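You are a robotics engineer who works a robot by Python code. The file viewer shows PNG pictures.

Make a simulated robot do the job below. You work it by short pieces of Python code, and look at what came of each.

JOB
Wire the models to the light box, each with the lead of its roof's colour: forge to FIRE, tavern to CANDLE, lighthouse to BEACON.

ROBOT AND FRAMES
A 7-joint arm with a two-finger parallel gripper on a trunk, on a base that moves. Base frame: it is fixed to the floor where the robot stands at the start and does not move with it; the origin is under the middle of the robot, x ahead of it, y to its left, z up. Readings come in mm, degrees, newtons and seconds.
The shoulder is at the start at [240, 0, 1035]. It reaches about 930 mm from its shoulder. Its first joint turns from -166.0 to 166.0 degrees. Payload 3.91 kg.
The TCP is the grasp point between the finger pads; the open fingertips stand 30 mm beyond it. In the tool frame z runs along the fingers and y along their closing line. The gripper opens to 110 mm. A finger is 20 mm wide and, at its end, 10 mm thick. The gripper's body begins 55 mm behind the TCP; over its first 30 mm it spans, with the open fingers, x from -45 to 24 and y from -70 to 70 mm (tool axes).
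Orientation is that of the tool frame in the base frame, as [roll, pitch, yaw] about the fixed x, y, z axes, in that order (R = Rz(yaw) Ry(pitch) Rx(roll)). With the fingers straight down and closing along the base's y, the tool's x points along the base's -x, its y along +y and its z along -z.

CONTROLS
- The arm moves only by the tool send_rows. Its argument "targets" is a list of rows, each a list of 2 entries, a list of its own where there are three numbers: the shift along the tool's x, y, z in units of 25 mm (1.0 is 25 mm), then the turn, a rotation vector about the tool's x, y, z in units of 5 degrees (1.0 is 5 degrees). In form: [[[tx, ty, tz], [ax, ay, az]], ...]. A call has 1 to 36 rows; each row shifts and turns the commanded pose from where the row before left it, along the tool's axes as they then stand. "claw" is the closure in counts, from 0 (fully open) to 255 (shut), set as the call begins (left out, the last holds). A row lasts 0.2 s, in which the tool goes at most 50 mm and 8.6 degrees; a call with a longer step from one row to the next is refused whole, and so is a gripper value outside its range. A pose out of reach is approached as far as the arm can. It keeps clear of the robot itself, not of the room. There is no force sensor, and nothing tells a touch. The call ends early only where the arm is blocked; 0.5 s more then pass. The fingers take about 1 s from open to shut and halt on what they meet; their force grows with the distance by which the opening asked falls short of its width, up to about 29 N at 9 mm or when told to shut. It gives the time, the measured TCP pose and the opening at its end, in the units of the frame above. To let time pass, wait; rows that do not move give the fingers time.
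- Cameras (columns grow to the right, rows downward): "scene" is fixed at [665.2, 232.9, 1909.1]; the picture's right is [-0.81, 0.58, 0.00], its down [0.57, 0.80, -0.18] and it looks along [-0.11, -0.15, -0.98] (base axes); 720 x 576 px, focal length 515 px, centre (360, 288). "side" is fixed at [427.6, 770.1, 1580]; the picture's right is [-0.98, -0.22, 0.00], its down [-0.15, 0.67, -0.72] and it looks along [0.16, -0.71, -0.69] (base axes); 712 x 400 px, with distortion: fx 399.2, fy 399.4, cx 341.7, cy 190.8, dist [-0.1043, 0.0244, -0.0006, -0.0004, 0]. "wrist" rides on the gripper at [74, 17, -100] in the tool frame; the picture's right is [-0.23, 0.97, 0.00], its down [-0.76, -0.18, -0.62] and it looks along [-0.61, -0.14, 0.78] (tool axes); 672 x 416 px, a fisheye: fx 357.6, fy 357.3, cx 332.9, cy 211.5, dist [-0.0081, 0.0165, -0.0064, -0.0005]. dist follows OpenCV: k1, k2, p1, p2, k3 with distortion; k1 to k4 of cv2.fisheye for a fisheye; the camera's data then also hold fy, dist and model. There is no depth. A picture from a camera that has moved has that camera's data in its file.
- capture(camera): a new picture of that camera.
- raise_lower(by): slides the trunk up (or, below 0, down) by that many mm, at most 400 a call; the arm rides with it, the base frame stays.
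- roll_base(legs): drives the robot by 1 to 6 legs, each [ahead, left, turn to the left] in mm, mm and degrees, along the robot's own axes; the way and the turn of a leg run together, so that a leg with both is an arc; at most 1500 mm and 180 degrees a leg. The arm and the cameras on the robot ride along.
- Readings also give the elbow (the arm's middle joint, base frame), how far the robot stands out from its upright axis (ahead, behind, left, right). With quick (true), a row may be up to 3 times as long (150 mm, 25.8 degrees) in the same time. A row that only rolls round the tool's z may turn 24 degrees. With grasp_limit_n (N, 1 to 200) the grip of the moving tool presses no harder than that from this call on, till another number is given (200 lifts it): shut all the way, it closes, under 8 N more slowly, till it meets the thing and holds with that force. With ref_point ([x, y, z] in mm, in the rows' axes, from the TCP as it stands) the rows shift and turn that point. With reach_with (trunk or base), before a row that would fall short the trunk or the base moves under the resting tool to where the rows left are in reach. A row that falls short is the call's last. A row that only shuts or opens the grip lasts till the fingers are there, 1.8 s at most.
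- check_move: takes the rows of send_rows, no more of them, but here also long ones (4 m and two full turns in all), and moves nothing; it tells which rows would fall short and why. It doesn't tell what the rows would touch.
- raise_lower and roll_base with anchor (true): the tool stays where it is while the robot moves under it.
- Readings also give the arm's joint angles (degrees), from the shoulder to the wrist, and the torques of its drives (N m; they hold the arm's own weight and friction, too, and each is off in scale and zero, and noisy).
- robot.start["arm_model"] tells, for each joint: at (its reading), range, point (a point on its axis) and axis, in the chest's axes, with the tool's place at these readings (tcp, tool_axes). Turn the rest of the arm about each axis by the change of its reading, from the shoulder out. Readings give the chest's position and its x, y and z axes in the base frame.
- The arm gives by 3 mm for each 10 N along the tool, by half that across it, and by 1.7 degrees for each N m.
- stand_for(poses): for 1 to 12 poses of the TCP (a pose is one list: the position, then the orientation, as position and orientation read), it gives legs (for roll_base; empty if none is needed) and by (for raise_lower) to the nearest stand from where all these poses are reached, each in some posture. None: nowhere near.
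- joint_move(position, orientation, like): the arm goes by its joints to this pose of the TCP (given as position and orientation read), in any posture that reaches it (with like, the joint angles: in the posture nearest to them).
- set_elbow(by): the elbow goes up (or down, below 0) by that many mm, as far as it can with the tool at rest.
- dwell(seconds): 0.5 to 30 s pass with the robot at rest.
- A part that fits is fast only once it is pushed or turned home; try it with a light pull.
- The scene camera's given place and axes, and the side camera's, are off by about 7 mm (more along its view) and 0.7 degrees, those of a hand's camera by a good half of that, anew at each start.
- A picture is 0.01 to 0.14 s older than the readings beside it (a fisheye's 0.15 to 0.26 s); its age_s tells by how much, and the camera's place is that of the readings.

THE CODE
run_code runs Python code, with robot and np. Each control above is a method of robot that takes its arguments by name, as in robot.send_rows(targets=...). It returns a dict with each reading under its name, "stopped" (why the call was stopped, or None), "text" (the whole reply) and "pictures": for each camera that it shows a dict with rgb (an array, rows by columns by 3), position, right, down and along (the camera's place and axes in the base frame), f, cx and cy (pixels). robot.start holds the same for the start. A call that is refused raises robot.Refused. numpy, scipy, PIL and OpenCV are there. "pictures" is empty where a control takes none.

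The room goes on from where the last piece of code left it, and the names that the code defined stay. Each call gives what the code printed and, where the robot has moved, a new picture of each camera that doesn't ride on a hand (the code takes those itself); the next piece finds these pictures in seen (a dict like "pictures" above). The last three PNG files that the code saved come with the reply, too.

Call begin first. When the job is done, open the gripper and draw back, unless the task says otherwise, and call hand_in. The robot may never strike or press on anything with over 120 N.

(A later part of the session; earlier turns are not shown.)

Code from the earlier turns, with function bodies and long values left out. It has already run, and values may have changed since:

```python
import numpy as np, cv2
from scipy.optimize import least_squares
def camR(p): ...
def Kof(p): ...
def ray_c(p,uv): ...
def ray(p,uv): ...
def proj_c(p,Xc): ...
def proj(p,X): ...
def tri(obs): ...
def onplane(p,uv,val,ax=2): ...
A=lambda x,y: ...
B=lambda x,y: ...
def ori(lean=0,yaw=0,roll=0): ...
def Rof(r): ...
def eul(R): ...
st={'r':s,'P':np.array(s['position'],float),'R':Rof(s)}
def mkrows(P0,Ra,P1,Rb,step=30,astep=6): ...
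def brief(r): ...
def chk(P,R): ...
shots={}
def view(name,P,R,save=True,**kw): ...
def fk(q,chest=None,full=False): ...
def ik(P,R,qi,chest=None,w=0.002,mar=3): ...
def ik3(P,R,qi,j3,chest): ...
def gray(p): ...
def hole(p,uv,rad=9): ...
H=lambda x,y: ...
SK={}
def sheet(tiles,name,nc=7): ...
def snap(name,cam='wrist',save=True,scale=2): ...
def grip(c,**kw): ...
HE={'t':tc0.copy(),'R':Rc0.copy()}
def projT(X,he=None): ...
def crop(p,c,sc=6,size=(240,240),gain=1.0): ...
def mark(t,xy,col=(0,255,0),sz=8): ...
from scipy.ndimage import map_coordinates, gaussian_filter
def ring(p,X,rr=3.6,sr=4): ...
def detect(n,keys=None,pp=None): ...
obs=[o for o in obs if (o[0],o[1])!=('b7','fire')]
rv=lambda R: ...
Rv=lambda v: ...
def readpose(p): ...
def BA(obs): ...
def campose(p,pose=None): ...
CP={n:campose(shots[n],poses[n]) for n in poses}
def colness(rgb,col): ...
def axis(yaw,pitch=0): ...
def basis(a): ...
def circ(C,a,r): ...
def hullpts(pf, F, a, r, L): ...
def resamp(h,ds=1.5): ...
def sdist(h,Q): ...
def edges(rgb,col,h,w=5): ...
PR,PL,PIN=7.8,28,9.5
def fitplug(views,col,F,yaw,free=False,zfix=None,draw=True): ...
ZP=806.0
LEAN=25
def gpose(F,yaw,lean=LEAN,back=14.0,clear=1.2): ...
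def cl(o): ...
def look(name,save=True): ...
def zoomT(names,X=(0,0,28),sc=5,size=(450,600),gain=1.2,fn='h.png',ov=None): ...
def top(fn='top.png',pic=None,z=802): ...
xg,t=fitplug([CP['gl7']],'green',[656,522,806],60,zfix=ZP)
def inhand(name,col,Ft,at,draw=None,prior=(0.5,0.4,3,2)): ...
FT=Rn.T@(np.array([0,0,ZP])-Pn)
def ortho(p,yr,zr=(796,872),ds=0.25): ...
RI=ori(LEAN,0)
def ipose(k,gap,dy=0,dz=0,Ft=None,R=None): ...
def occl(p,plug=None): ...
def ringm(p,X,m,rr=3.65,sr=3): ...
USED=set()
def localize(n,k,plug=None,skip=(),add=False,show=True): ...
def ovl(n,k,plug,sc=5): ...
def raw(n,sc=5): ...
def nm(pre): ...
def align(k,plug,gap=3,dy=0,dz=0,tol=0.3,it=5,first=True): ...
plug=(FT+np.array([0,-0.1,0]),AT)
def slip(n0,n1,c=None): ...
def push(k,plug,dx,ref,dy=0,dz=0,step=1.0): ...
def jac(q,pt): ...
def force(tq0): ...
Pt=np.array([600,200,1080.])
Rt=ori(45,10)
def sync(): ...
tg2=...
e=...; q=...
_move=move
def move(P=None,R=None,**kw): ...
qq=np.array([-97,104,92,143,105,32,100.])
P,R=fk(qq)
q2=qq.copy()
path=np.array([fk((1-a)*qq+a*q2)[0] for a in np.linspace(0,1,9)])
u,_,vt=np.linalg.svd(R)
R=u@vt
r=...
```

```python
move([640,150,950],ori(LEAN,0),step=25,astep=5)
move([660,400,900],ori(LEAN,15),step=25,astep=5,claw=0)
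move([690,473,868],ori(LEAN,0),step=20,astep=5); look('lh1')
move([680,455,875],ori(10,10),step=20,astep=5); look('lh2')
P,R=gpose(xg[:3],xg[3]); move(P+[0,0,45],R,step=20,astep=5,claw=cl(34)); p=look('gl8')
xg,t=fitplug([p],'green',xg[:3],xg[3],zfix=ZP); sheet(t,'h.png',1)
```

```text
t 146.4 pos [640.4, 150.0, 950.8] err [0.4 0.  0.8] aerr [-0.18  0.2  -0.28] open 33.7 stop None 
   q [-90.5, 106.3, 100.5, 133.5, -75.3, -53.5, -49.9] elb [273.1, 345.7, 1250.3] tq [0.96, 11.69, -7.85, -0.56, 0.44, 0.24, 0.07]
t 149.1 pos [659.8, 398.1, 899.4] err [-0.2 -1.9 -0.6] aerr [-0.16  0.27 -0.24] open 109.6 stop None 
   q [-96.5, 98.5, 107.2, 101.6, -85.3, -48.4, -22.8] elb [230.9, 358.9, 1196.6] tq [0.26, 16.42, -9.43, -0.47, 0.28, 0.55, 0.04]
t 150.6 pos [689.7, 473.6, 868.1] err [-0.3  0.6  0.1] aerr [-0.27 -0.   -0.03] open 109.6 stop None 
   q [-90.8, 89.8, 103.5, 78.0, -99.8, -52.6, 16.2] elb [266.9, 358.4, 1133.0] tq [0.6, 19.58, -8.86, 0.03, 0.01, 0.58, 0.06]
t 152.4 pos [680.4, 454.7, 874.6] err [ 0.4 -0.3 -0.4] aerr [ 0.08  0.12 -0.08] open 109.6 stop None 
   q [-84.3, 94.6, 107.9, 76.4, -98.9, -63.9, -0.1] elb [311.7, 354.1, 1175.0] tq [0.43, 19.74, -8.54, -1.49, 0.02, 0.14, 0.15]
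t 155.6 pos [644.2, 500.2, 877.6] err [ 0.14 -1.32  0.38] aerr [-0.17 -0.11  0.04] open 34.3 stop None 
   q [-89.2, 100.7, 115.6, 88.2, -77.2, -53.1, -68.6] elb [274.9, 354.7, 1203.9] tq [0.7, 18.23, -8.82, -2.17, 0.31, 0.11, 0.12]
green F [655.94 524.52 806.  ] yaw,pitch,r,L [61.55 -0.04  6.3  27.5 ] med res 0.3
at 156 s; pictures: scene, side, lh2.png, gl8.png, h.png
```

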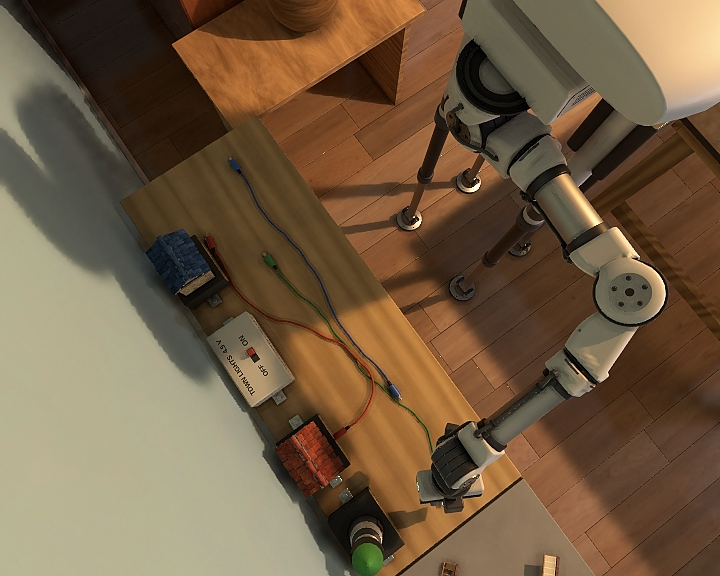

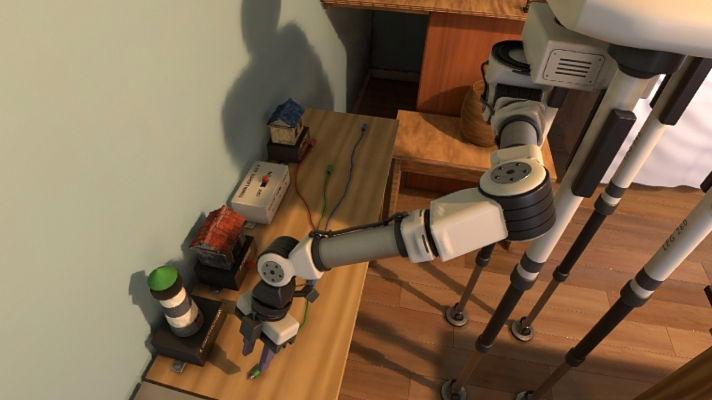

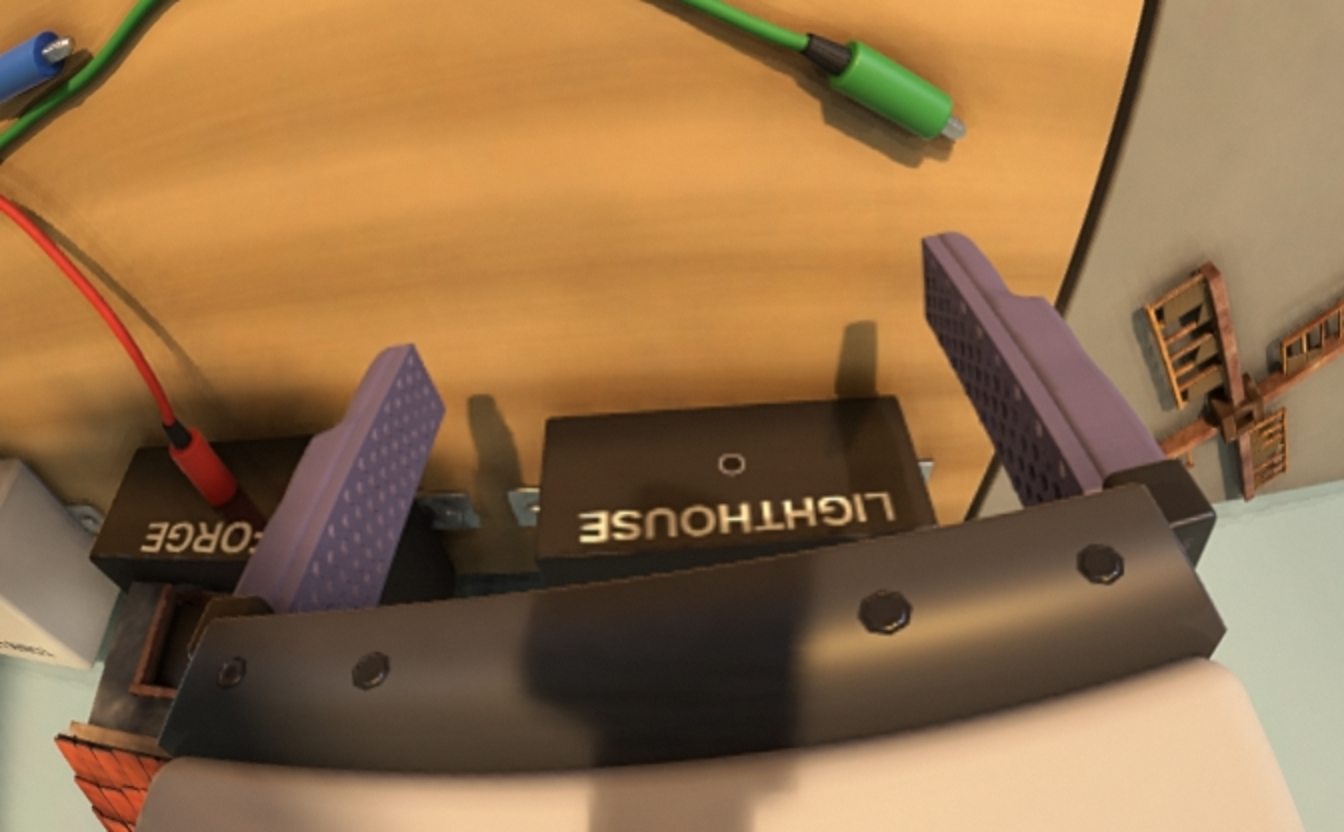

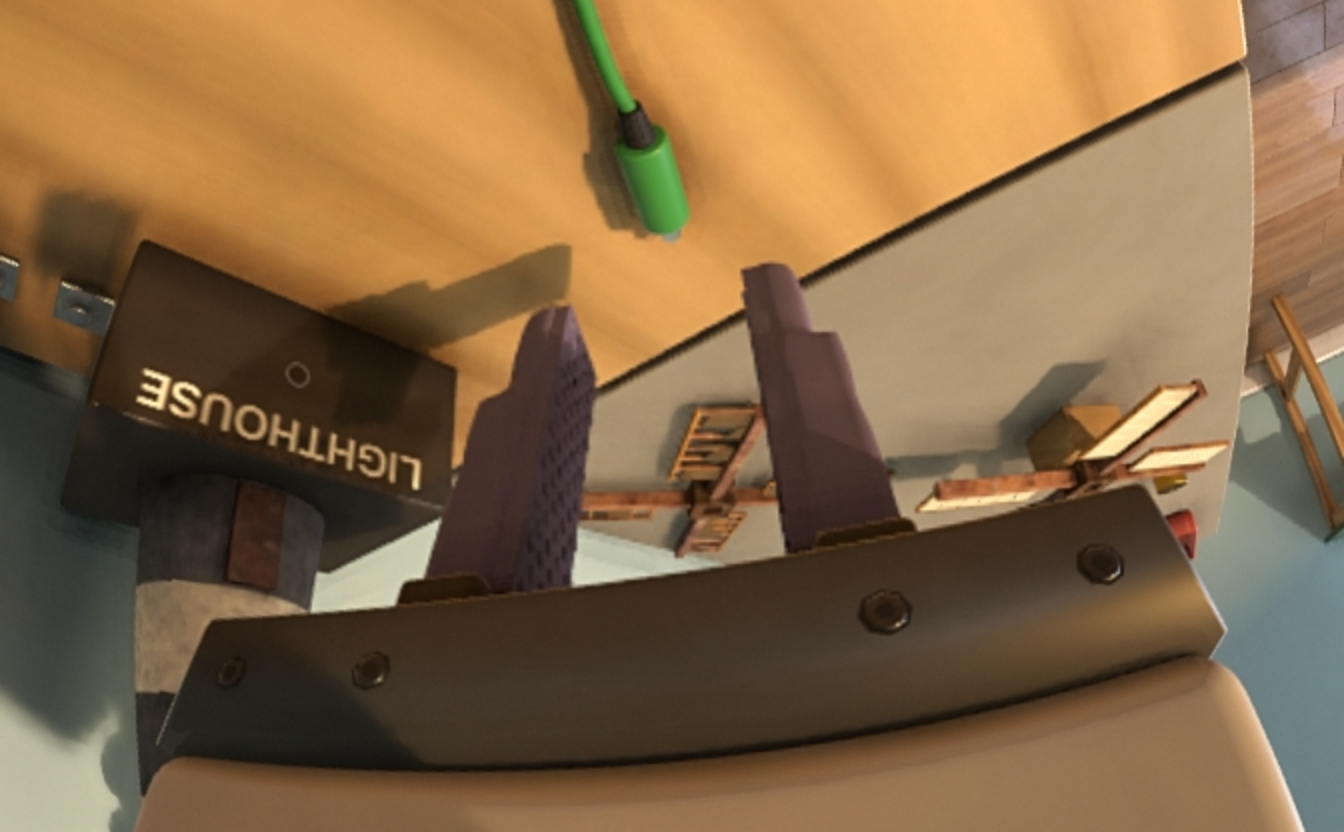

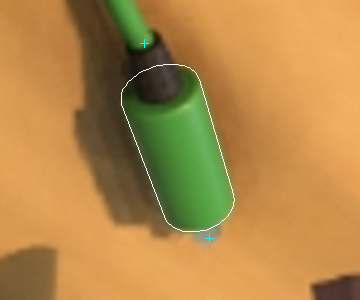

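```python
tl=[]
for n in('lh1','lh2','gl8'): tl+=localize(n,'lh',add=True)
he,X,poses,bias=BA(obs); HE.update(he); SK.update(X)
for n in poses: CP[n]=campose(shots[n],poses[n])
PATCH=[]
def orthop(p,X0,hy,hz,ds=0.25,m=None):
    Y,Zz=np.meshgrid(np.arange(-hy,hy+1e-6,ds),np.arange(-hz,hz+1e-6,ds)); uv=proj(p,X0+np.c_[0*Y.ravel(),Y.ravel(),Zz.ravel()]).astype(np.float32)
    U,V=uv[:,0].reshape(Y.shape),uv[:,1].reshape(Y.shape)
    ok=U.min()>1 and U.max()<670 and V.min()>1 and V.max()<414
    if ok and m is not None: ok=not m[np.round(V).astype(int),np.round(U).astype(int)].any()
    g=np.log(p['rgb'][...,1].astype(np.float32)+25)
    return cv2.remap(g,U,V,cv2.INTER_CUBIC),ok
def hp(a): return gaussian_filter(a,1.5)-gaussian_filter(a,10,mode='nearest')
for k,ref,ys in (('tav','t2',(-197,-185,-173,-160,-148,-137)),('cand','b1',(-6,6,18,30)),('fire','b1',(52,63,74)),('beac','b4',(97,109,120)),('forge','g1',(267,280,293,306,319)),('lh','lh1',(431,443,455,473,490,503,514))):
    for y in ys:
        X0=np.array([SK[k][0],y,846.]); a,ok=orthop(CP[ref],X0,6.5,7.75); PATCH.append((k,X0,hp(a)))
def patches(p,m):
    out=[]
    for k,X0,T in PATCH:
        v=X0-p['position']; dist=np.linalg.norm(v)
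        if v[0]/dist<0.45 or dist>330: continue
        _,ok=orthop(p,X0,7,8,m=m)
        if not ok: continue
        a,_=orthop(p,X0,9.5,10.75); best=None
        r=np.array([[np.corrcoef(hp(a[j:j+T.shape[0],i:i+T.shape[1]]).ravel(),T.ravel())[0,1] for i in range(0,25,2)] for j in range(0,25,2)]) if 0 else cv2.matchTemplate(hp(a),T,cv2.TM_CCOEFF_NORMED)
        j,i=np.unravel_index(r.argmax(),r.shape)
        if r.max()<0.8 or min(i,j)==0 or max(i,j)==24: continue
        di=(r[j,i-1]-r[j,i+1])/(2*(r[j,i-1]-2*r[j,i]+r[j,i+1])); dj=(r[j-1,i]-r[j+1,i])/(2*(r[j-1,i]-2*r[j,i]+r[j+1,i]))
        out.append((k,X0,proj(p,X0+[0,(i+di-12)*.25,(j+dj-12)*.25])[0]))
    return out
def localize(n,k,plug=None,skip=(),add=False,show=True):
    p=campose(shots[n]); m=occl(p,plug); ob=[]; tiles=[]
    for kk,X in SK.items():
        uv=proj(p,X)[0]; v=X-p['position']; dist=np.linalg.norm(v)
        if kk in skip or kk in USED or not(13<uv[0]<657 and 15<uv[1]<400) or v[0]/dist<0.42 or dist>350: continue
        if kk in('cand','fire','beac'):
            if m[int(uv[1])-9:int(uv[1])+10,int(uv[0])-9:int(uv[0])+10].any(): continue
            c,d=hole(p,uv,rad=int(min(9,3.3*357/dist+3))); fr=1
        else:
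            c,d,fr=ringm(p,X,m)
            if c is None or d<4: continue
        ob.append((kk,X,c,(0.15 if kk==k else 0.3)/fr**2)); t,f=crop(p,c,5,(150,150),1.5); mark(t,f(c)); cv2.putText(t,kk+' %.0f %.1f'%(d,fr),(2,14),0,.5,(255,255,0)); tiles.append(t)
    ns=len(ob); ob+=[(kk,X0,c,0.3 if kk==k else 0.6) for kk,X0,c in patches(p,m)]
    P0,Rr=p['Pe'],p['Re']
    def f(x):
        R=Rv(x[3:])@Rr; P=P0+x[:3]
        return np.concatenate([x[:3]/.8,x[3:]/.1]+[(projT(R.T@(X-P))[0]-c)/sg for kk,X,c,sg in ob])
    o=least_squares(f,np.zeros(6),loss='soft_l1',f_scale=2); P=P0+o.x[:3]; R=Rv(o.x[3:])@Rr; CP[n]=campose(shots[n],(P,R))
    rs=np.array([projT(R.T@(X-P))[0]-c for kk,X,c,sg in ob]).reshape(-1,2)
    txt='%s P-cmd %s socks %s patches %s rms %.2f'%(n,P-shots[n]['Pc'],[o[0] for o in ob[:ns]],''.join(o[0][0] for o in ob[ns:]),np.sqrt((rs**2).mean()) if len(rs) else -1)
    if add: obs.extend((n,kk,c) for kk,X,c,sg in ob[:ns] if sg<0.4)
    if plug is not None:
        tip=P+R@(plug[0]+plug[1]*PIN); txt+=' TIP %s'%(tip-SK[k]); CP[n]['tip']=tip-SK[k]
    if show: print(txt)
    return tiles
U0=set(USED); USED.clear()
for n in('forge_1','forge_7','forge_18'): localize(n,'forge',plug)
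USED.update(U0)
for n,k in(('lh2','lh'),('gl8','lh'),('gl7','lh'),('g3','lh'),('b6','fire'),('t3','tav')): localize(n,k)
```

```text
lh1 P-cmd [0.03 0.08 0.26] rot [-0.14 -0.05  0.05] res {'lh': [-0.0, 0.0]}
lh2 P-cmd [0.48 0.38 0.76] rot [ 0.12  0.09 -0.09] res {'lh': [0.02, 0.02]}
gl8 P-cmd [ 0.2  -0.71  0.54] rot [-0.25 -0.21 -0.21] res {'lh': [-0.0, 0.02]}
he [ 75.17  18.3  -99.34] [ 0.17 -0.26  0.13] sd [0.44 0.21 0.54 0.06 0.11 0.05] finger [ 9.37  0.77 29.73] bias [[ 0.02  0.01 -0.02]]
rms [0.07 0.05] [0.27 0.29]
tav [ 759.93 -166.87  825.42] [0.5  0.32 0.62]
cand [759.63  11.02 825.85] [0.33 0.23 0.58]
fire [759.67  62.91 825.85] [0.34 0.23 0.58]
beac [759.7  114.79 825.87] [0.33 0.25 0.58]
forge [759.95 292.77 825.9 ] [0.38 0.24 0.6 ]
lh [760.24 473.16 825.79] [0.52 0.29 0.65]
b1 [ 0.24 -0.19 -0.61] [-0.12  0.07 -0.01]
b2 [ 0.29  0.94 -0.05] [ 0.1   0.24 -0.04]
b3 [-0.72 -0.51  0.19] [-0.   -0.29 -0.13]
b4 [-1.09 -0.83  0.32] [-0.02 -0.02 -0.09]
b5 [ 0.09  0.96 -0.68] [-0.32 -0.06  0.16]
b6 [ 0.19 -0.65  1.23] [-0.17 -0.12  0.01]
b7 [-0.01 -0.12 -0.27] [-0.1  -0.09  0.06]
g1 [-0.16  0.05 -1.21] [-0.11  0.04  0.35]
g2 [-0.51 -0.44  0.18] [-0.12 -0.25  0.16]
g3 [ 0.21  0.5  -0.05] [-0.16 -0.23  0.06]
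g4 [ 0.    0.01 -0.36] [ 0.07 -0.11 -0.06]
gl1 [-0.87 -0.21 -0.95] [-0.01  0.1   0.13]
gl7 [ 0.13 -0.22 -0.53] [0.08 0.   0.22]
gl8 [ 0.12 -0.82  0.36] [-0.22 -0.19 -0.18]
lh1 [-0.03  0.    0.14] [-0.13 -0.03  0.03]
lh2 [0.33 0.23 0.54] [ 0.11  0.07 -0.07]
rl5 [ 0.21  0.35 -0.2 ] [-0.18  0.02  0.28]
t1 [1.32 0.2  0.66] [ 0.18 -0.09 -0.21]
t2 [ 0.56 -0.03  0.43] [-0.07  0.18 -0.08]
t3 [-0.1  1.4  0.3] [-0.2  -0.12 -0.  ]
forge_1 P-cmd [-0.02  1.05 -0.49] socks ['fire', 'beac', 'forge', 'lh'] patches cfffbbblll rms 0.19 TIP [-3.21  1.13 -0.57]
forge_7 P-cmd [-0.19  0.75 -0.81] socks ['fire', 'beac', 'lh'] patches fffbbblll rms 0.17 TIP [ 2.62  0.23 -0.59]
forge_18 P-cmd [-0.94  0.71 -0.72] socks ['fire', 'beac'] patches ffbbbll rms 0.16 TIP [10.99  0.22 -0.61]
lh2 P-cmd [-0.23  0.4   1.07] socks ['lh'] patches fffl rms 0.25
gl8 P-cmd [-0.1  -0.66  0.45] socks ['lh'] patches lllllll rms 0.11
gl7 P-cmd [ 0.02 -0.21 -0.62] socks ['lh'] patches lllll rms 0.12
g3 P-cmd [-0.17  0.68  0.01] socks ['lh'] patches ffffflllllll rms 0.16
b6 P-cmd [-0.06 -0.75  1.36] socks ['cand', 'fire', 'beac', 'tav'] patches tttttccccfffbbbf rms 0.11
t3 P-cmd [-0.37  1.35  0.44] socks ['cand', 'tav'] patches ttttttccc rms 0.14
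at 156 s; pictures: none, as the robot has not moved
```

```python
def pick(pre,col,x,k,yaw=None,lift=25):
    yaw=x[3] if yaw is None else yaw
    C=x[:3]-axis(x[3])*14; P,R=gpose(C+axis(yaw)*14,yaw)
    move(P+[0,0,5],R,step=8,show=False); move(P+[0,0,0.5],R,step=2,show=False)
    look(pre+'a',False); localize(pre+'a',k); p=CP[pre+'a']; x2,t=fitplug([p],col,x[:3],x[3],zfix=ZP)
    C2=x2[:3]-axis(x2[3])*14; Ft=p['Re'].T@(C2+axis(yaw)*14-p['Pe']); at=p['Re'].T@axis(yaw); print('F in tool',Ft,'nominal',FT,'axis',at)
    Ft[1]=0; at[1]=0; at/=np.linalg.norm(at)
    print('open',grip(255)); look(pre+'b',False)
    move(P+[0,0,lift],R,step=10); look(pre+'c',False); print('slip',slip(pre+'b',pre+'c'))
    sheet([ovl(pre+s_,k,(Ft,at)) for s_ in 'abc'],'h.png',3)
    return Ft,at
localize('gl8','lh'); xg,t=fitplug([CP['gl8'],CP['lh2']],'green',xg[:3],xg[3])
plug=pick('GL','green',xg,'lh')
```

```text
gl8 P-cmd [-0.1  -0.66  0.45] socks ['lh'] patches lllllll rms 0.11
green F [656.26 524.98 805.9 ] yaw,pitch,r,L [61.51 -0.06  6.3  27.5 ] med res 0.24
GLa P-cmd [ 0.   -0.19  0.71] socks ['lh'] patches lll rms 0.07
green F [656.64 524.71 806.  ] yaw,pitch,r,L [61.22 -0.11  6.3  27.5 ] med res 0.31
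F in tool [-12.78  -0.09  36.15] nominal [-13.1    0.    35.03] axis [-0.91  0.    0.42]
open 11.4
t 162.6 pos [643.9, 501.6, 857.3] err [0.37 0.06 0.08] aerr [-0.22 -0.19  0.27] open 11.4 stop None 
   q [-88.1, 99.7, 117.6, 87.1, -76.3, -51.5, -69.8] elb [284.3, 358.4, 1197.2] tq [1.0, 18.67, -8.63, -2.0, 0.37, 0.15, 0.11]
slip [0.31 0.19]
at 163 s; pictures: scene, side, h.png
```

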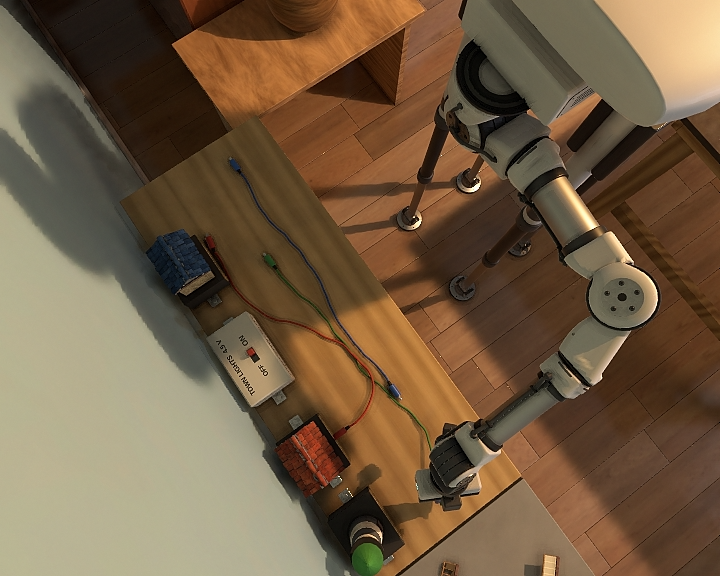

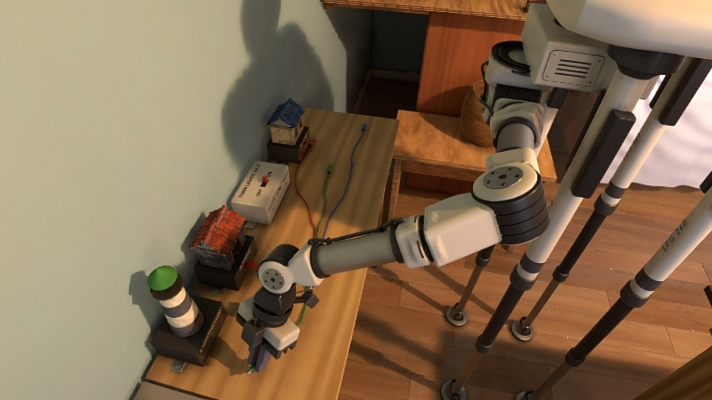

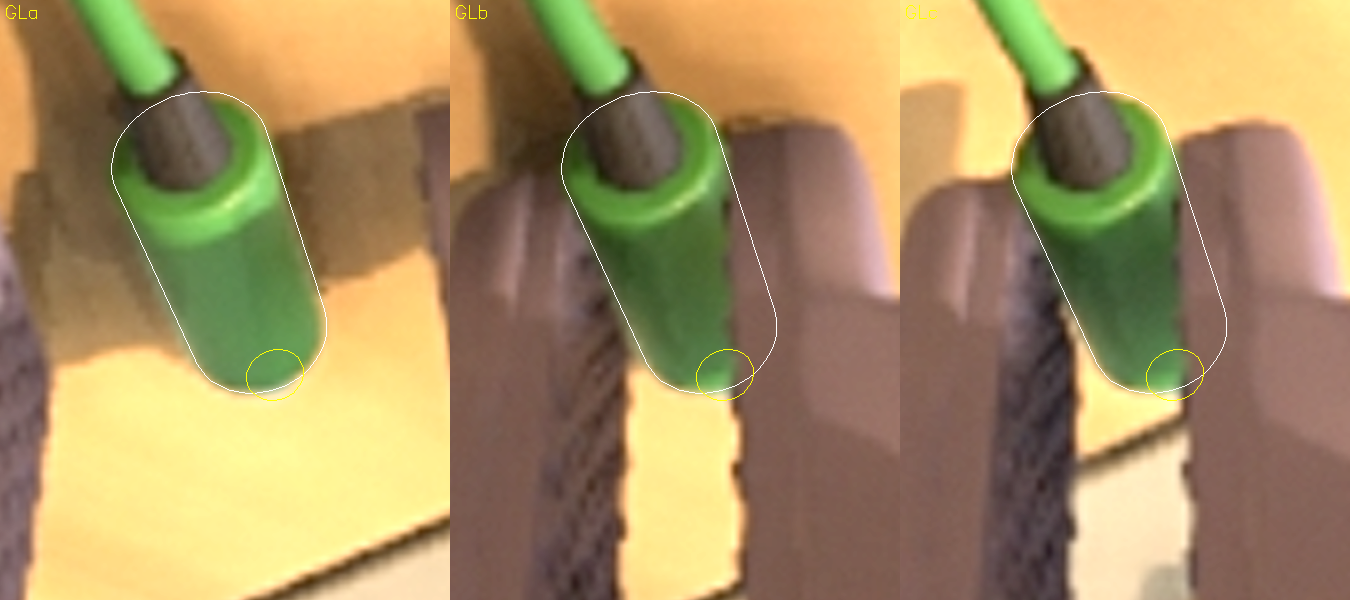

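```python
move(ipose('lh',50,20,12,plug[0]),ori(LEAN,20),step=12,astep=3)
move(ipose('lh',15,6,0,plug[0]),RI,step=8,astep=3); n=nm('lh'); look(n); localize(n,'lh',plug)
n=align('lh',plug,dz=-0.35,tol=0.4,it=3); print('slip',slip('GLc',n))
```

```text
t 166.4 pos [674.5, 493.0, 865.5] err [ 1.06 -0.16  0.34] aerr [ 0.17  0.06 -0.02] open 11.4 stop None 
   q [-91.2, 93.7, 110.6, 81.5, -91.9, -45.7, -11.2] elb [267.6, 362.4, 1168.0] tq [0.16, 18.54, -9.62, -1.22, 0.13, 0.52, 0.12]
t 168.2 pos [707.7, 479.4, 852.9] err [-0.74  0.24 -0.26] aerr [-0.18 -0.2   0.02] open 11.4 stop None 
   q [-86.9, 86.7, 104.4, 71.9, -99.5, -51.2, 18.4] elb [292.2, 357.3, 1127.8] tq [0.46, 20.17, -8.94, 0.23, 0.05, 0.55, 0.1]
lh_1 P-cmd [-0.29  0.06  0.18] socks ['lh'] patches fffffl rms 0.08 TIP [-15.63   6.03   0.33]
lh_2 P-cmd [-0.03  0.58  0.02] socks [] patches fffffl rms 0.08 TIP [-3.36  0.59 -0.17]
lh_3 P-cmd [ 0.22 -0.43  0.1 ] socks [] patches fffffl rms 0.08 TIP [-2.95 -0.98 -0.28]
lh_4 P-cmd [0.09 0.27 0.05] socks [] patches fffffl rms 0.10 TIP [-3.09  0.57 -0.37]
Traceback (most recent call last):
  File "code40", line 4, in <module>
    n=align('lh',plug,dz=-0.35,tol=0.4,it=3); print('slip',slip('GLc',n))
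  File "code27", line 11, in align
    sheet(tl,'h2.png',8); sheet([ovl(n,k,plug),raw(n)],'h.png',2); return n
    ~~~~~^^^^^^^^^^^^^^^
  File "code10", line 35, in sheet
    Image.fromarray(np.vstack([np.hstack(tiles[i:i+nc]) for i in range(0,len(tiles),nc)])).save(name)
                    ~~~~~~~~~^^^^^^^^^^^^^^^^^^^^^^^^^^^^^^^^^^^^^^^^^^^^^^^^^^^^^^^^^^^^
ValueError: need at least one array to concatenate
at 172 s; pictures: scene, side, lh_1.png
```

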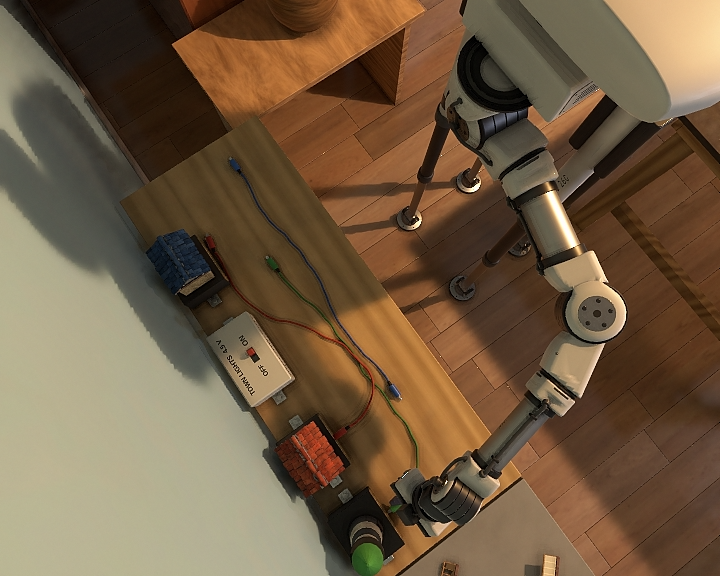

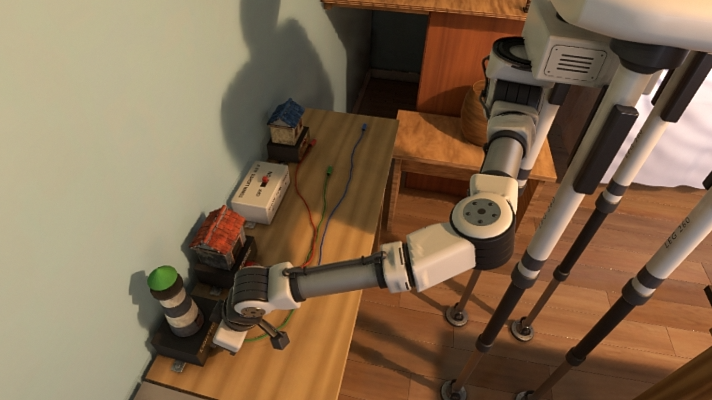

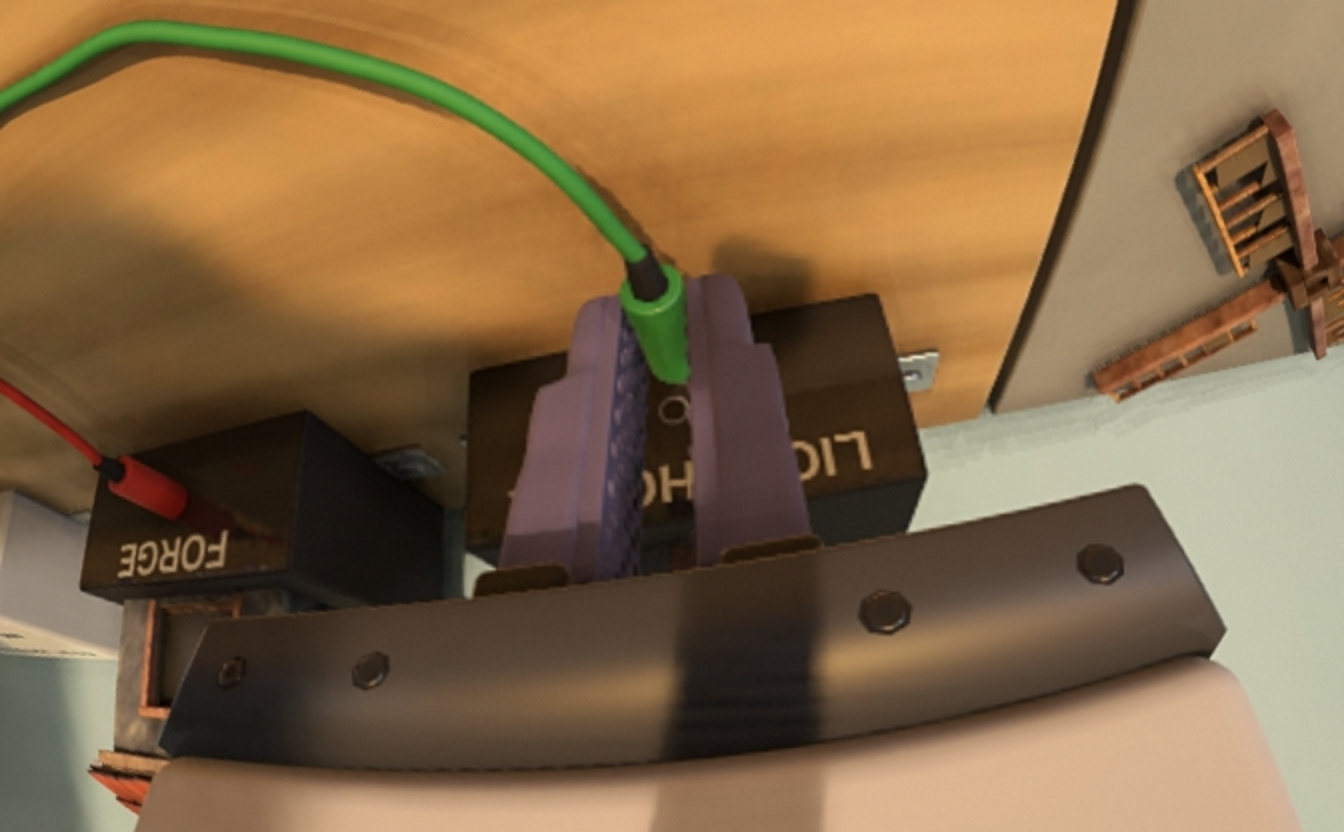

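```python
def push(k,plug,dx,ref,tq0,dy=0,dz=0,step=1.0):
    move(st['P']+[dx,dy,dz],step=step,show=False); n=nm(k); look(n,False); localize(n,k,plug); F=force(tq0); sl=slip(ref,n)
    d=(st['P']+RI@(plug[0]+plug[1]*PIN))[0]-SK[k][0]
    print('     cmd depth %.1f'%d,'slip',sl,'F',F); return n,F,sl,CP[n]['tip']
def setup(k,plug,dz=-0.35,dy=0,n_=2):
    es=[]
    move(ipose(k,5,dy,dz,plug[0]),RI,step=4,astep=2,show=False)
    for g in (3.5,2)[:n_]:
        move(ipose(k,g,dy,dz,plug[0])-(np.mean(es,0)*[0,1,1] if es else 0),RI,step=1.5,show=False); n=nm(k); look(n,False); localize(n,k,plug)
        es.append(CP[n]['tip']+SK[k]-(st['P']+RI@(plug[0]+plug[1]*PIN)))
    tq=np.array(st['r']['joint torques'])
    return n,tq,ipose(k,2,dy,dz,plug[0])-np.mean(es,0)*[0,1,1]
ref,tq0,Ps=setup('lh',plug); print('slip',slip('GLc',ref)); d=Ps-st['P']
n1,F,sl,tip=push('lh',plug,2.5,ref,tq0,d[1],d[2]); n2,F,sl,tip=push('lh',plug,3,ref,tq0)
sheet([ovl(ref,'lh',plug),raw(n1),raw(n2)],'h.png',3)
```

```text
lh_5 P-cmd [-1.02  0.04  0.08] socks [] patches fffffl rms 0.09 TIP [-4.84  0.02 -0.09]
lh_6 P-cmd [-0.18 -0.13  0.23] socks [] patches fffffl rms 0.09 TIP [-2.52 -0.2  -0.21]
slip [-0.56 -0.44]
lh_7 P-cmd [-0.78  0.56  0.25] socks [] patches fffffl rms 0.08 TIP [-0.61  0.65 -0.24]
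     cmd depth 0.1 slip [-0.06 -0.06] F [-0.06  0.19  0.12]
lh_8 P-cmd [-1.37  0.17  0.35] socks [] patches fffffl rms 0.10 TIP [ 1.72  0.13 -0.24]
     cmd depth 3.1 slip [ 0.06 -0.31] F [2.33 1.18 0.13]
at 179 s; pictures: scene, side, h.png
```

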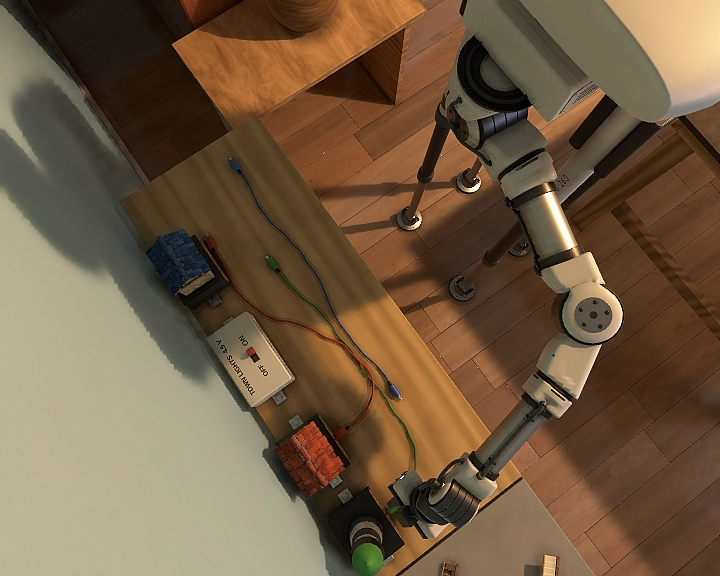

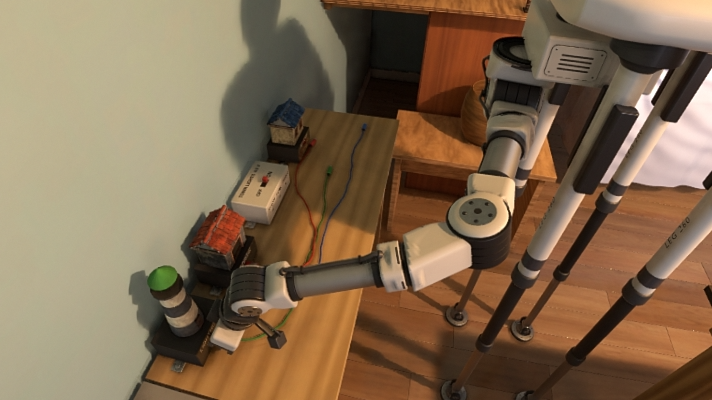

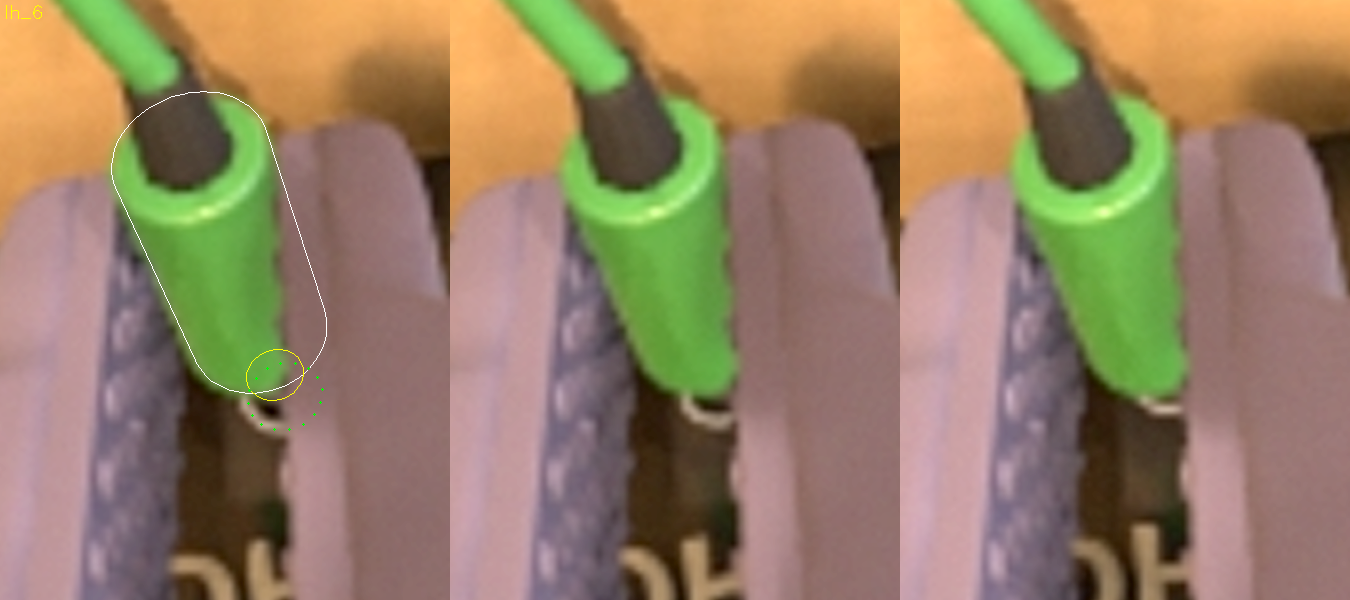

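```python
def home(k,plug,ref,tq0,nmax=8,Fmax=14.5):
    last=None
    for i in range(nmax):
        n1,F,sl,tip=push(k,plug,2,ref,tq0)
        lag=(st['P']+RI@(plug[0]+plug[1]*PIN))[0]-SK[k][0]-tip[0]
        if F[0]>Fmax or np.abs(sl).max()>2 or lag>5.5: break
    sheet([raw(ref),raw(n1)],'h.png',2); return tip
tip=home('lh',plug,ref,tq0)
```

```text
lh_9 P-cmd [-2.51  0.21  0.4 ] socks [] patches fffffl rms 0.10 TIP [ 2.53  0.15 -0.25]
     cmd depth 5.1 slip [ 0.06 -0.31] F [ 3.88  1.93 -0.47]
lh_10 P-cmd [-3.06  0.19  0.45] socks [] patches fffffl rms 0.11 TIP [ 3.96  0.13 -0.23]
     cmd depth 7.1 slip [ 0.06 -0.31] F [ 5.65  2.27 -0.26]
lh_11 P-cmd [-3.9   0.17  0.63] socks [] patches fffffl rms 0.11 TIP [ 4.97  0.13 -0.24]
     cmd depth 9.1 slip [ 0.06 -0.44] F [ 8.74  4.   -0.71]
lh_12 P-cmd [-3.21  0.02  0.59] socks [] patches fffffl rms 0.10 TIP [ 7.69  0.1  -0.25]
     cmd depth 11.1 slip [ 0.06 -0.44] F [ 6.95  1.86 -0.05]
lh_13 P-cmd [-3.44 -0.05  0.51] socks [] patches fffffl rms 0.11 TIP [ 9.45  0.08 -0.35]
     cmd depth 13.1 slip [ 0.06 -0.44] F [ 7.56  0.73 -0.96]
lh_14 P-cmd [-3.41  0.38 -0.25] socks [] patches l rms 0.03 TIP [11.35  0.43 -1.27]
     cmd depth 15.1 slip [-0.06 -0.44] F [11.7   3.34 -1.49]
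lh_15 P-cmd [-4.59  0.48 -0.46] socks [] patches l rms 0.05 TIP [11.99  0.57 -1.72]
     cmd depth 17.1 slip [-0.06 -0.44] F [16.11  4.33 -1.34]
at 187 s; pictures: scene, side, h.png
```

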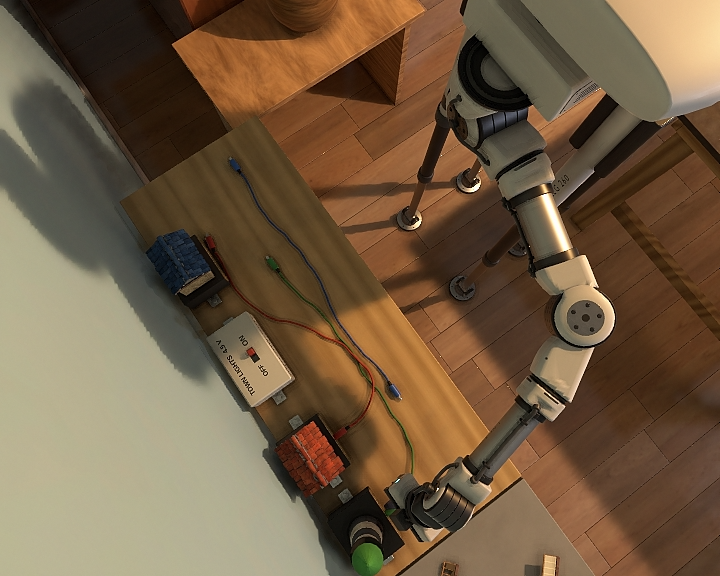

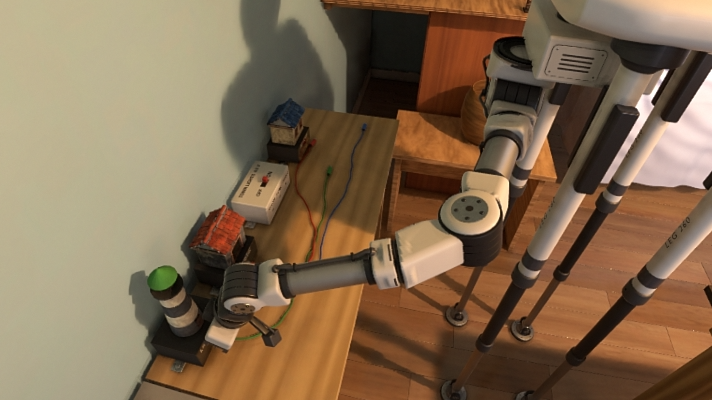

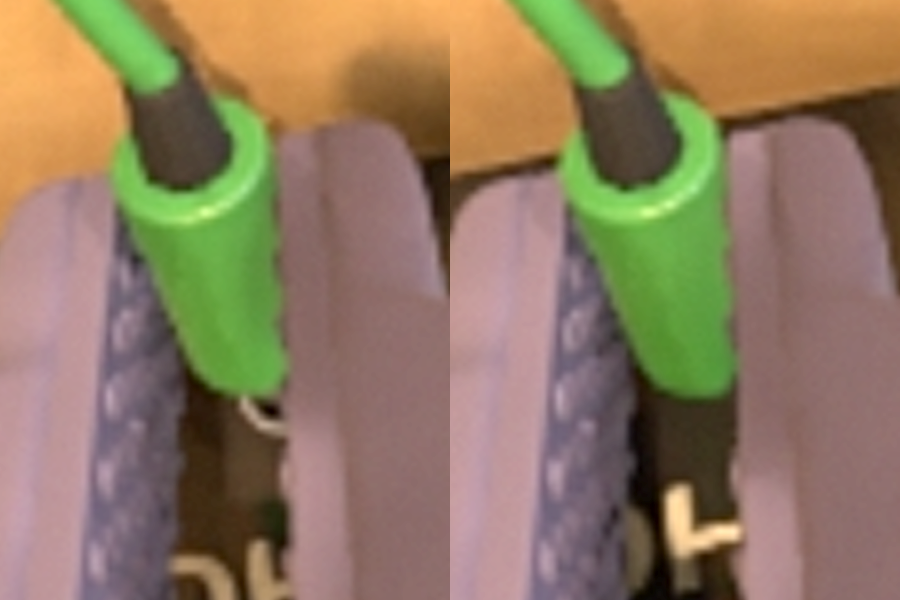

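```python
def finish(k,plug,ref,tq0,dep):
    cur=(st['P']+RI@(plug[0]+plug[1]*PIN))[0]-SK[k][0]
    push(k,plug,dep-0.8-cur,ref,tq0); push(k,plug,5,ref,tq0); n1=push(k,plug,-3.2,ref,tq0)[0]
    print('open',grip(cl(32))); USED.add(k); n2=nm(k); look(n2,False)
    move(st['P']-RI[:,2]*12+[-3,0,25],step=8,show=False); n3=nm(k); look(n3); localize(n3,k)
    sheet([raw(n1),raw(n2)],'h.png',2); return n3
n3=finish('lh',plug,ref,tq0,10.0)
move([680,465,885],ori(10,50),step=15,astep=4,claw=cl(80)); look('lh3'); localize('lh3','lh')
x,t=fitplug([CP['lh3'],CP[n3]],'green',SK['lh'],0); sheet(t,'h2.png',2)
```

```text
lh_16 P-cmd [-0.05 -0.01  0.59] socks [] patches fffffl rms 0.07 TIP [ 9.1   0.08 -0.09]
     cmd depth 9.2 slip [ 0.06 -0.44] F [ 2.4   2.03 -0.86]
lh_17 P-cmd [-4.51 -0.02  0.59] socks [] patches fl rms 0.29 TIP [ 9.46  0.12 -0.33]
     cmd depth 14.2 slip [ 0.06 -0.44] F [ 8.52  1.65 -0.59]
lh_18 P-cmd [-1.56 -0.02  0.51] socks [] patches fffffl rms 0.09 TIP [ 9.36  0.08 -0.22]
     cmd depth 11.0 slip [-0.06 -0.44] F [ 3.94  1.17 -0.54]
open 31.9
lh_20 P-cmd [-0.73 -0.14  1.55] socks [] patches fffffll rms 0.13
t 200.4 pos [680.1, 466.3, 885.6] err [0.1 1.3 0.6] aerr [ 0.17 -0.27  0.28] open 79.4 stop None 
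   q [-82.1, 97.6, 111.0, 76.9, -95.3, -63.9, -44.3] elb [320.9, 350.5, 1197.7] tq [0.28, 19.92, -8.7, -1.99, 0.09, 0.12, 0.13]
lh3 P-cmd [0.78 0.31 1.15] socks [] patches lll rms 0.05
green F [759.69 473.16 826.3 ] yaw,pitch,r,L [-0.49 -0.07  6.31 27.5 ] med res 0.31
at 201 s; pictures: scene, side, h.png, lh3.png, h2.png
```

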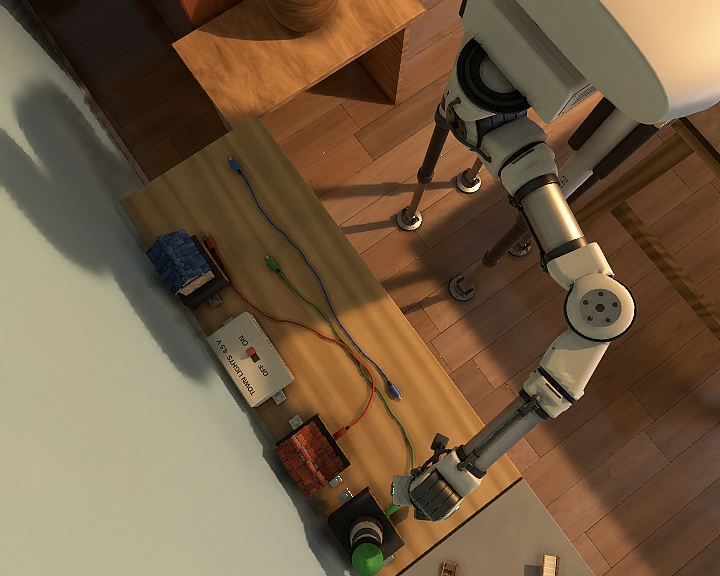

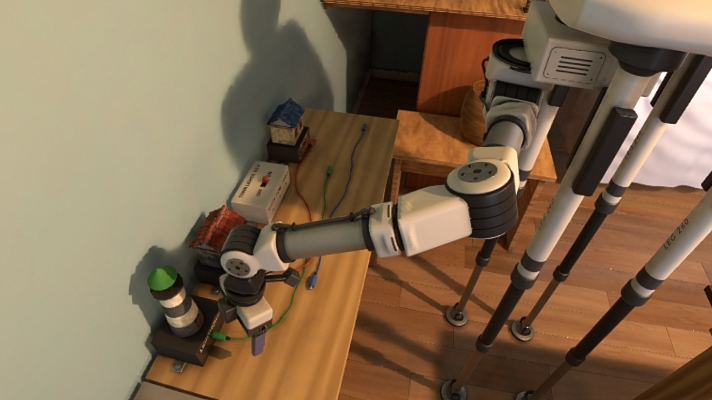

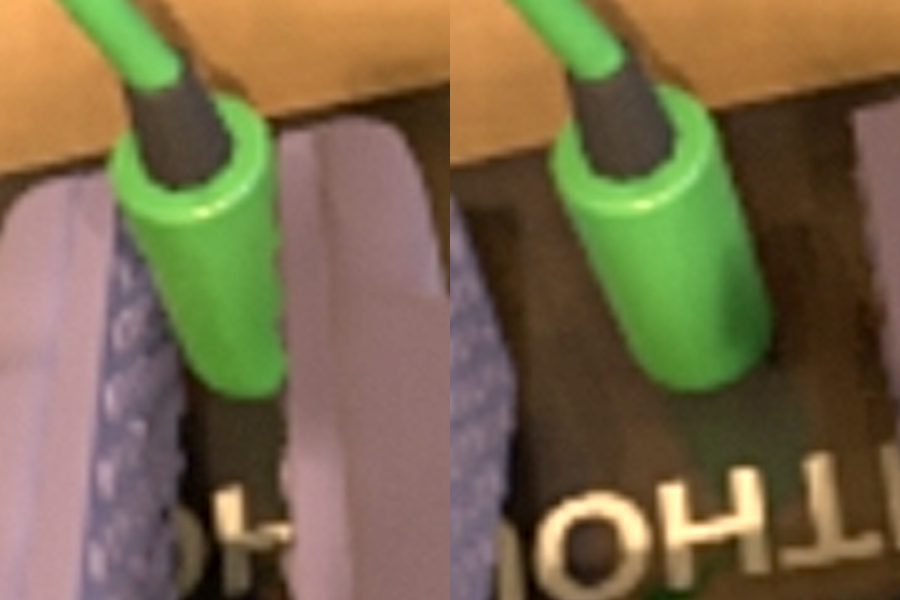

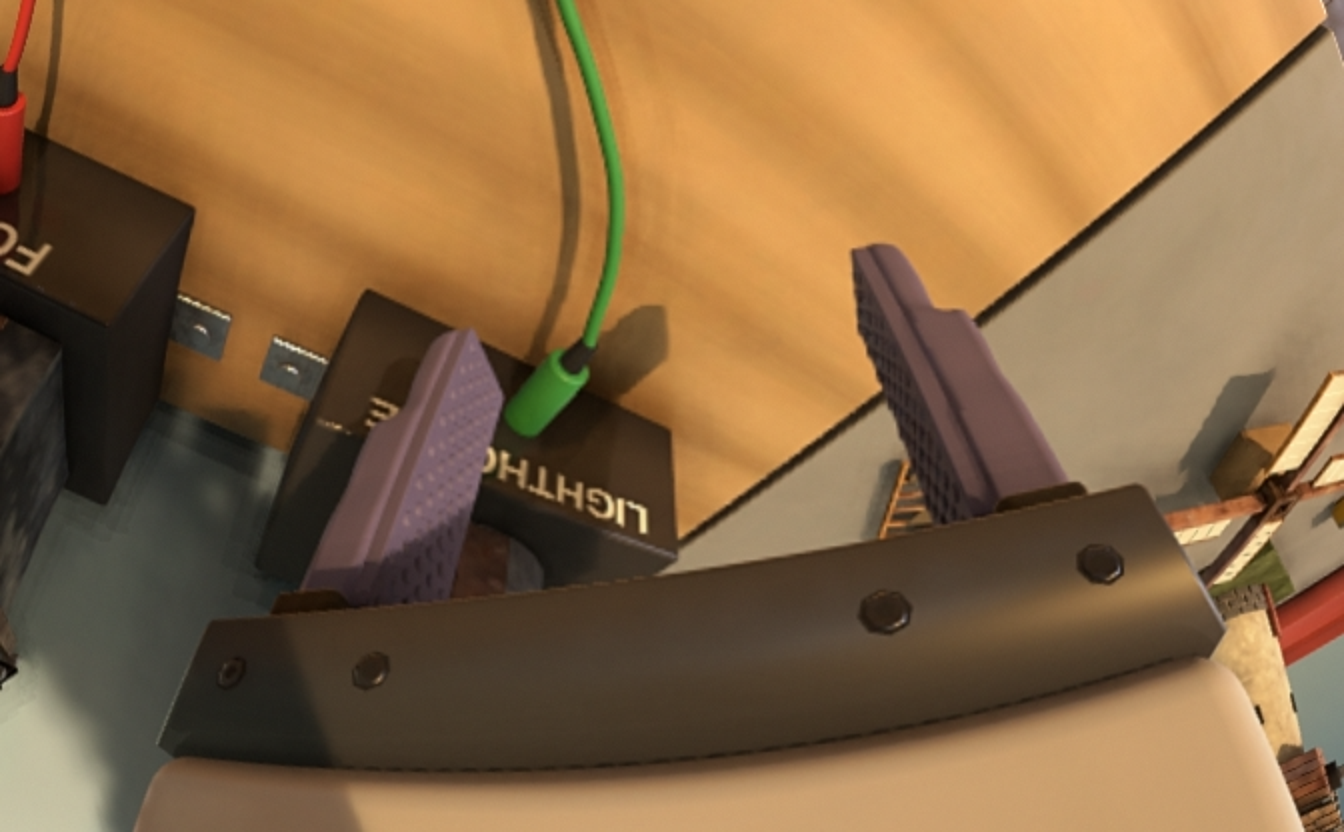

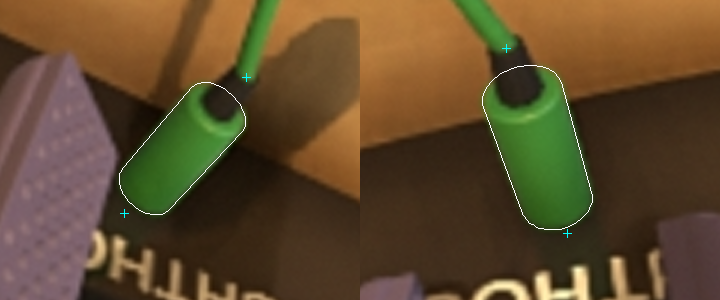

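```python
move([640,400,930],ori(LEAN,20),step=25,astep=5,claw=cl(34))
move([640,50,920],ori(LEAN,-30),step=30,astep=5)
move([652,-70,890],ori(LEAN,-85),step=25,astep=5); p=look('gr1'); localize('gr1','cand')
r=robot.capture(camera='scene'); top(pic=r['pictures']['scene'])
```

```text
t 202.8 pos [638.7, 399.4, 931.6] err [-1.3 -0.6  1.6] aerr [ 0.2  -0.03 -0.02] open 34.1 stop None 
   q [-99.8, 102.6, 105.9, 106.1, -85.2, -49.0, -29.8] elb [212.2, 355.9, 1225.5] tq [0.9, 15.12, -9.72, -1.66, 0.21, 0.52, 0.13]
t 205.7 pos [639.0, 52.3, 920.0] err [-1.   2.3  0. ] aerr [0.1  0.17 0.3 ] open 34.1 stop None 
   q [-80.6, 102.3, 104.8, 134.8, -75.8, -48.8, -29.6] elb [330.1, 343.9, 1225.1] tq [0.63, 11.38, -7.7, -0.06, 0.31, 0.37, 0.06]
t 208.3 pos [652.9, -70.3, 891.5] err [ 0.9 -0.3  1.5] aerr [ 0.08  0.19 -0.08] open 34.1 stop None 
   q [-61.0, 94.2, 105.8, 121.2, -98.5, -52.3, 30.8] elb [441.5, 299.1, 1178.6] tq [-0.03, 13.33, -8.93, 0.75, -0.13, 0.51, 0.04]
gr1 P-cmd [ 0.27 -0.16  0.8 ] socks [] patches  rms -1.00
at 209 s; pictures: scene, side, gr1.png, top.png
```

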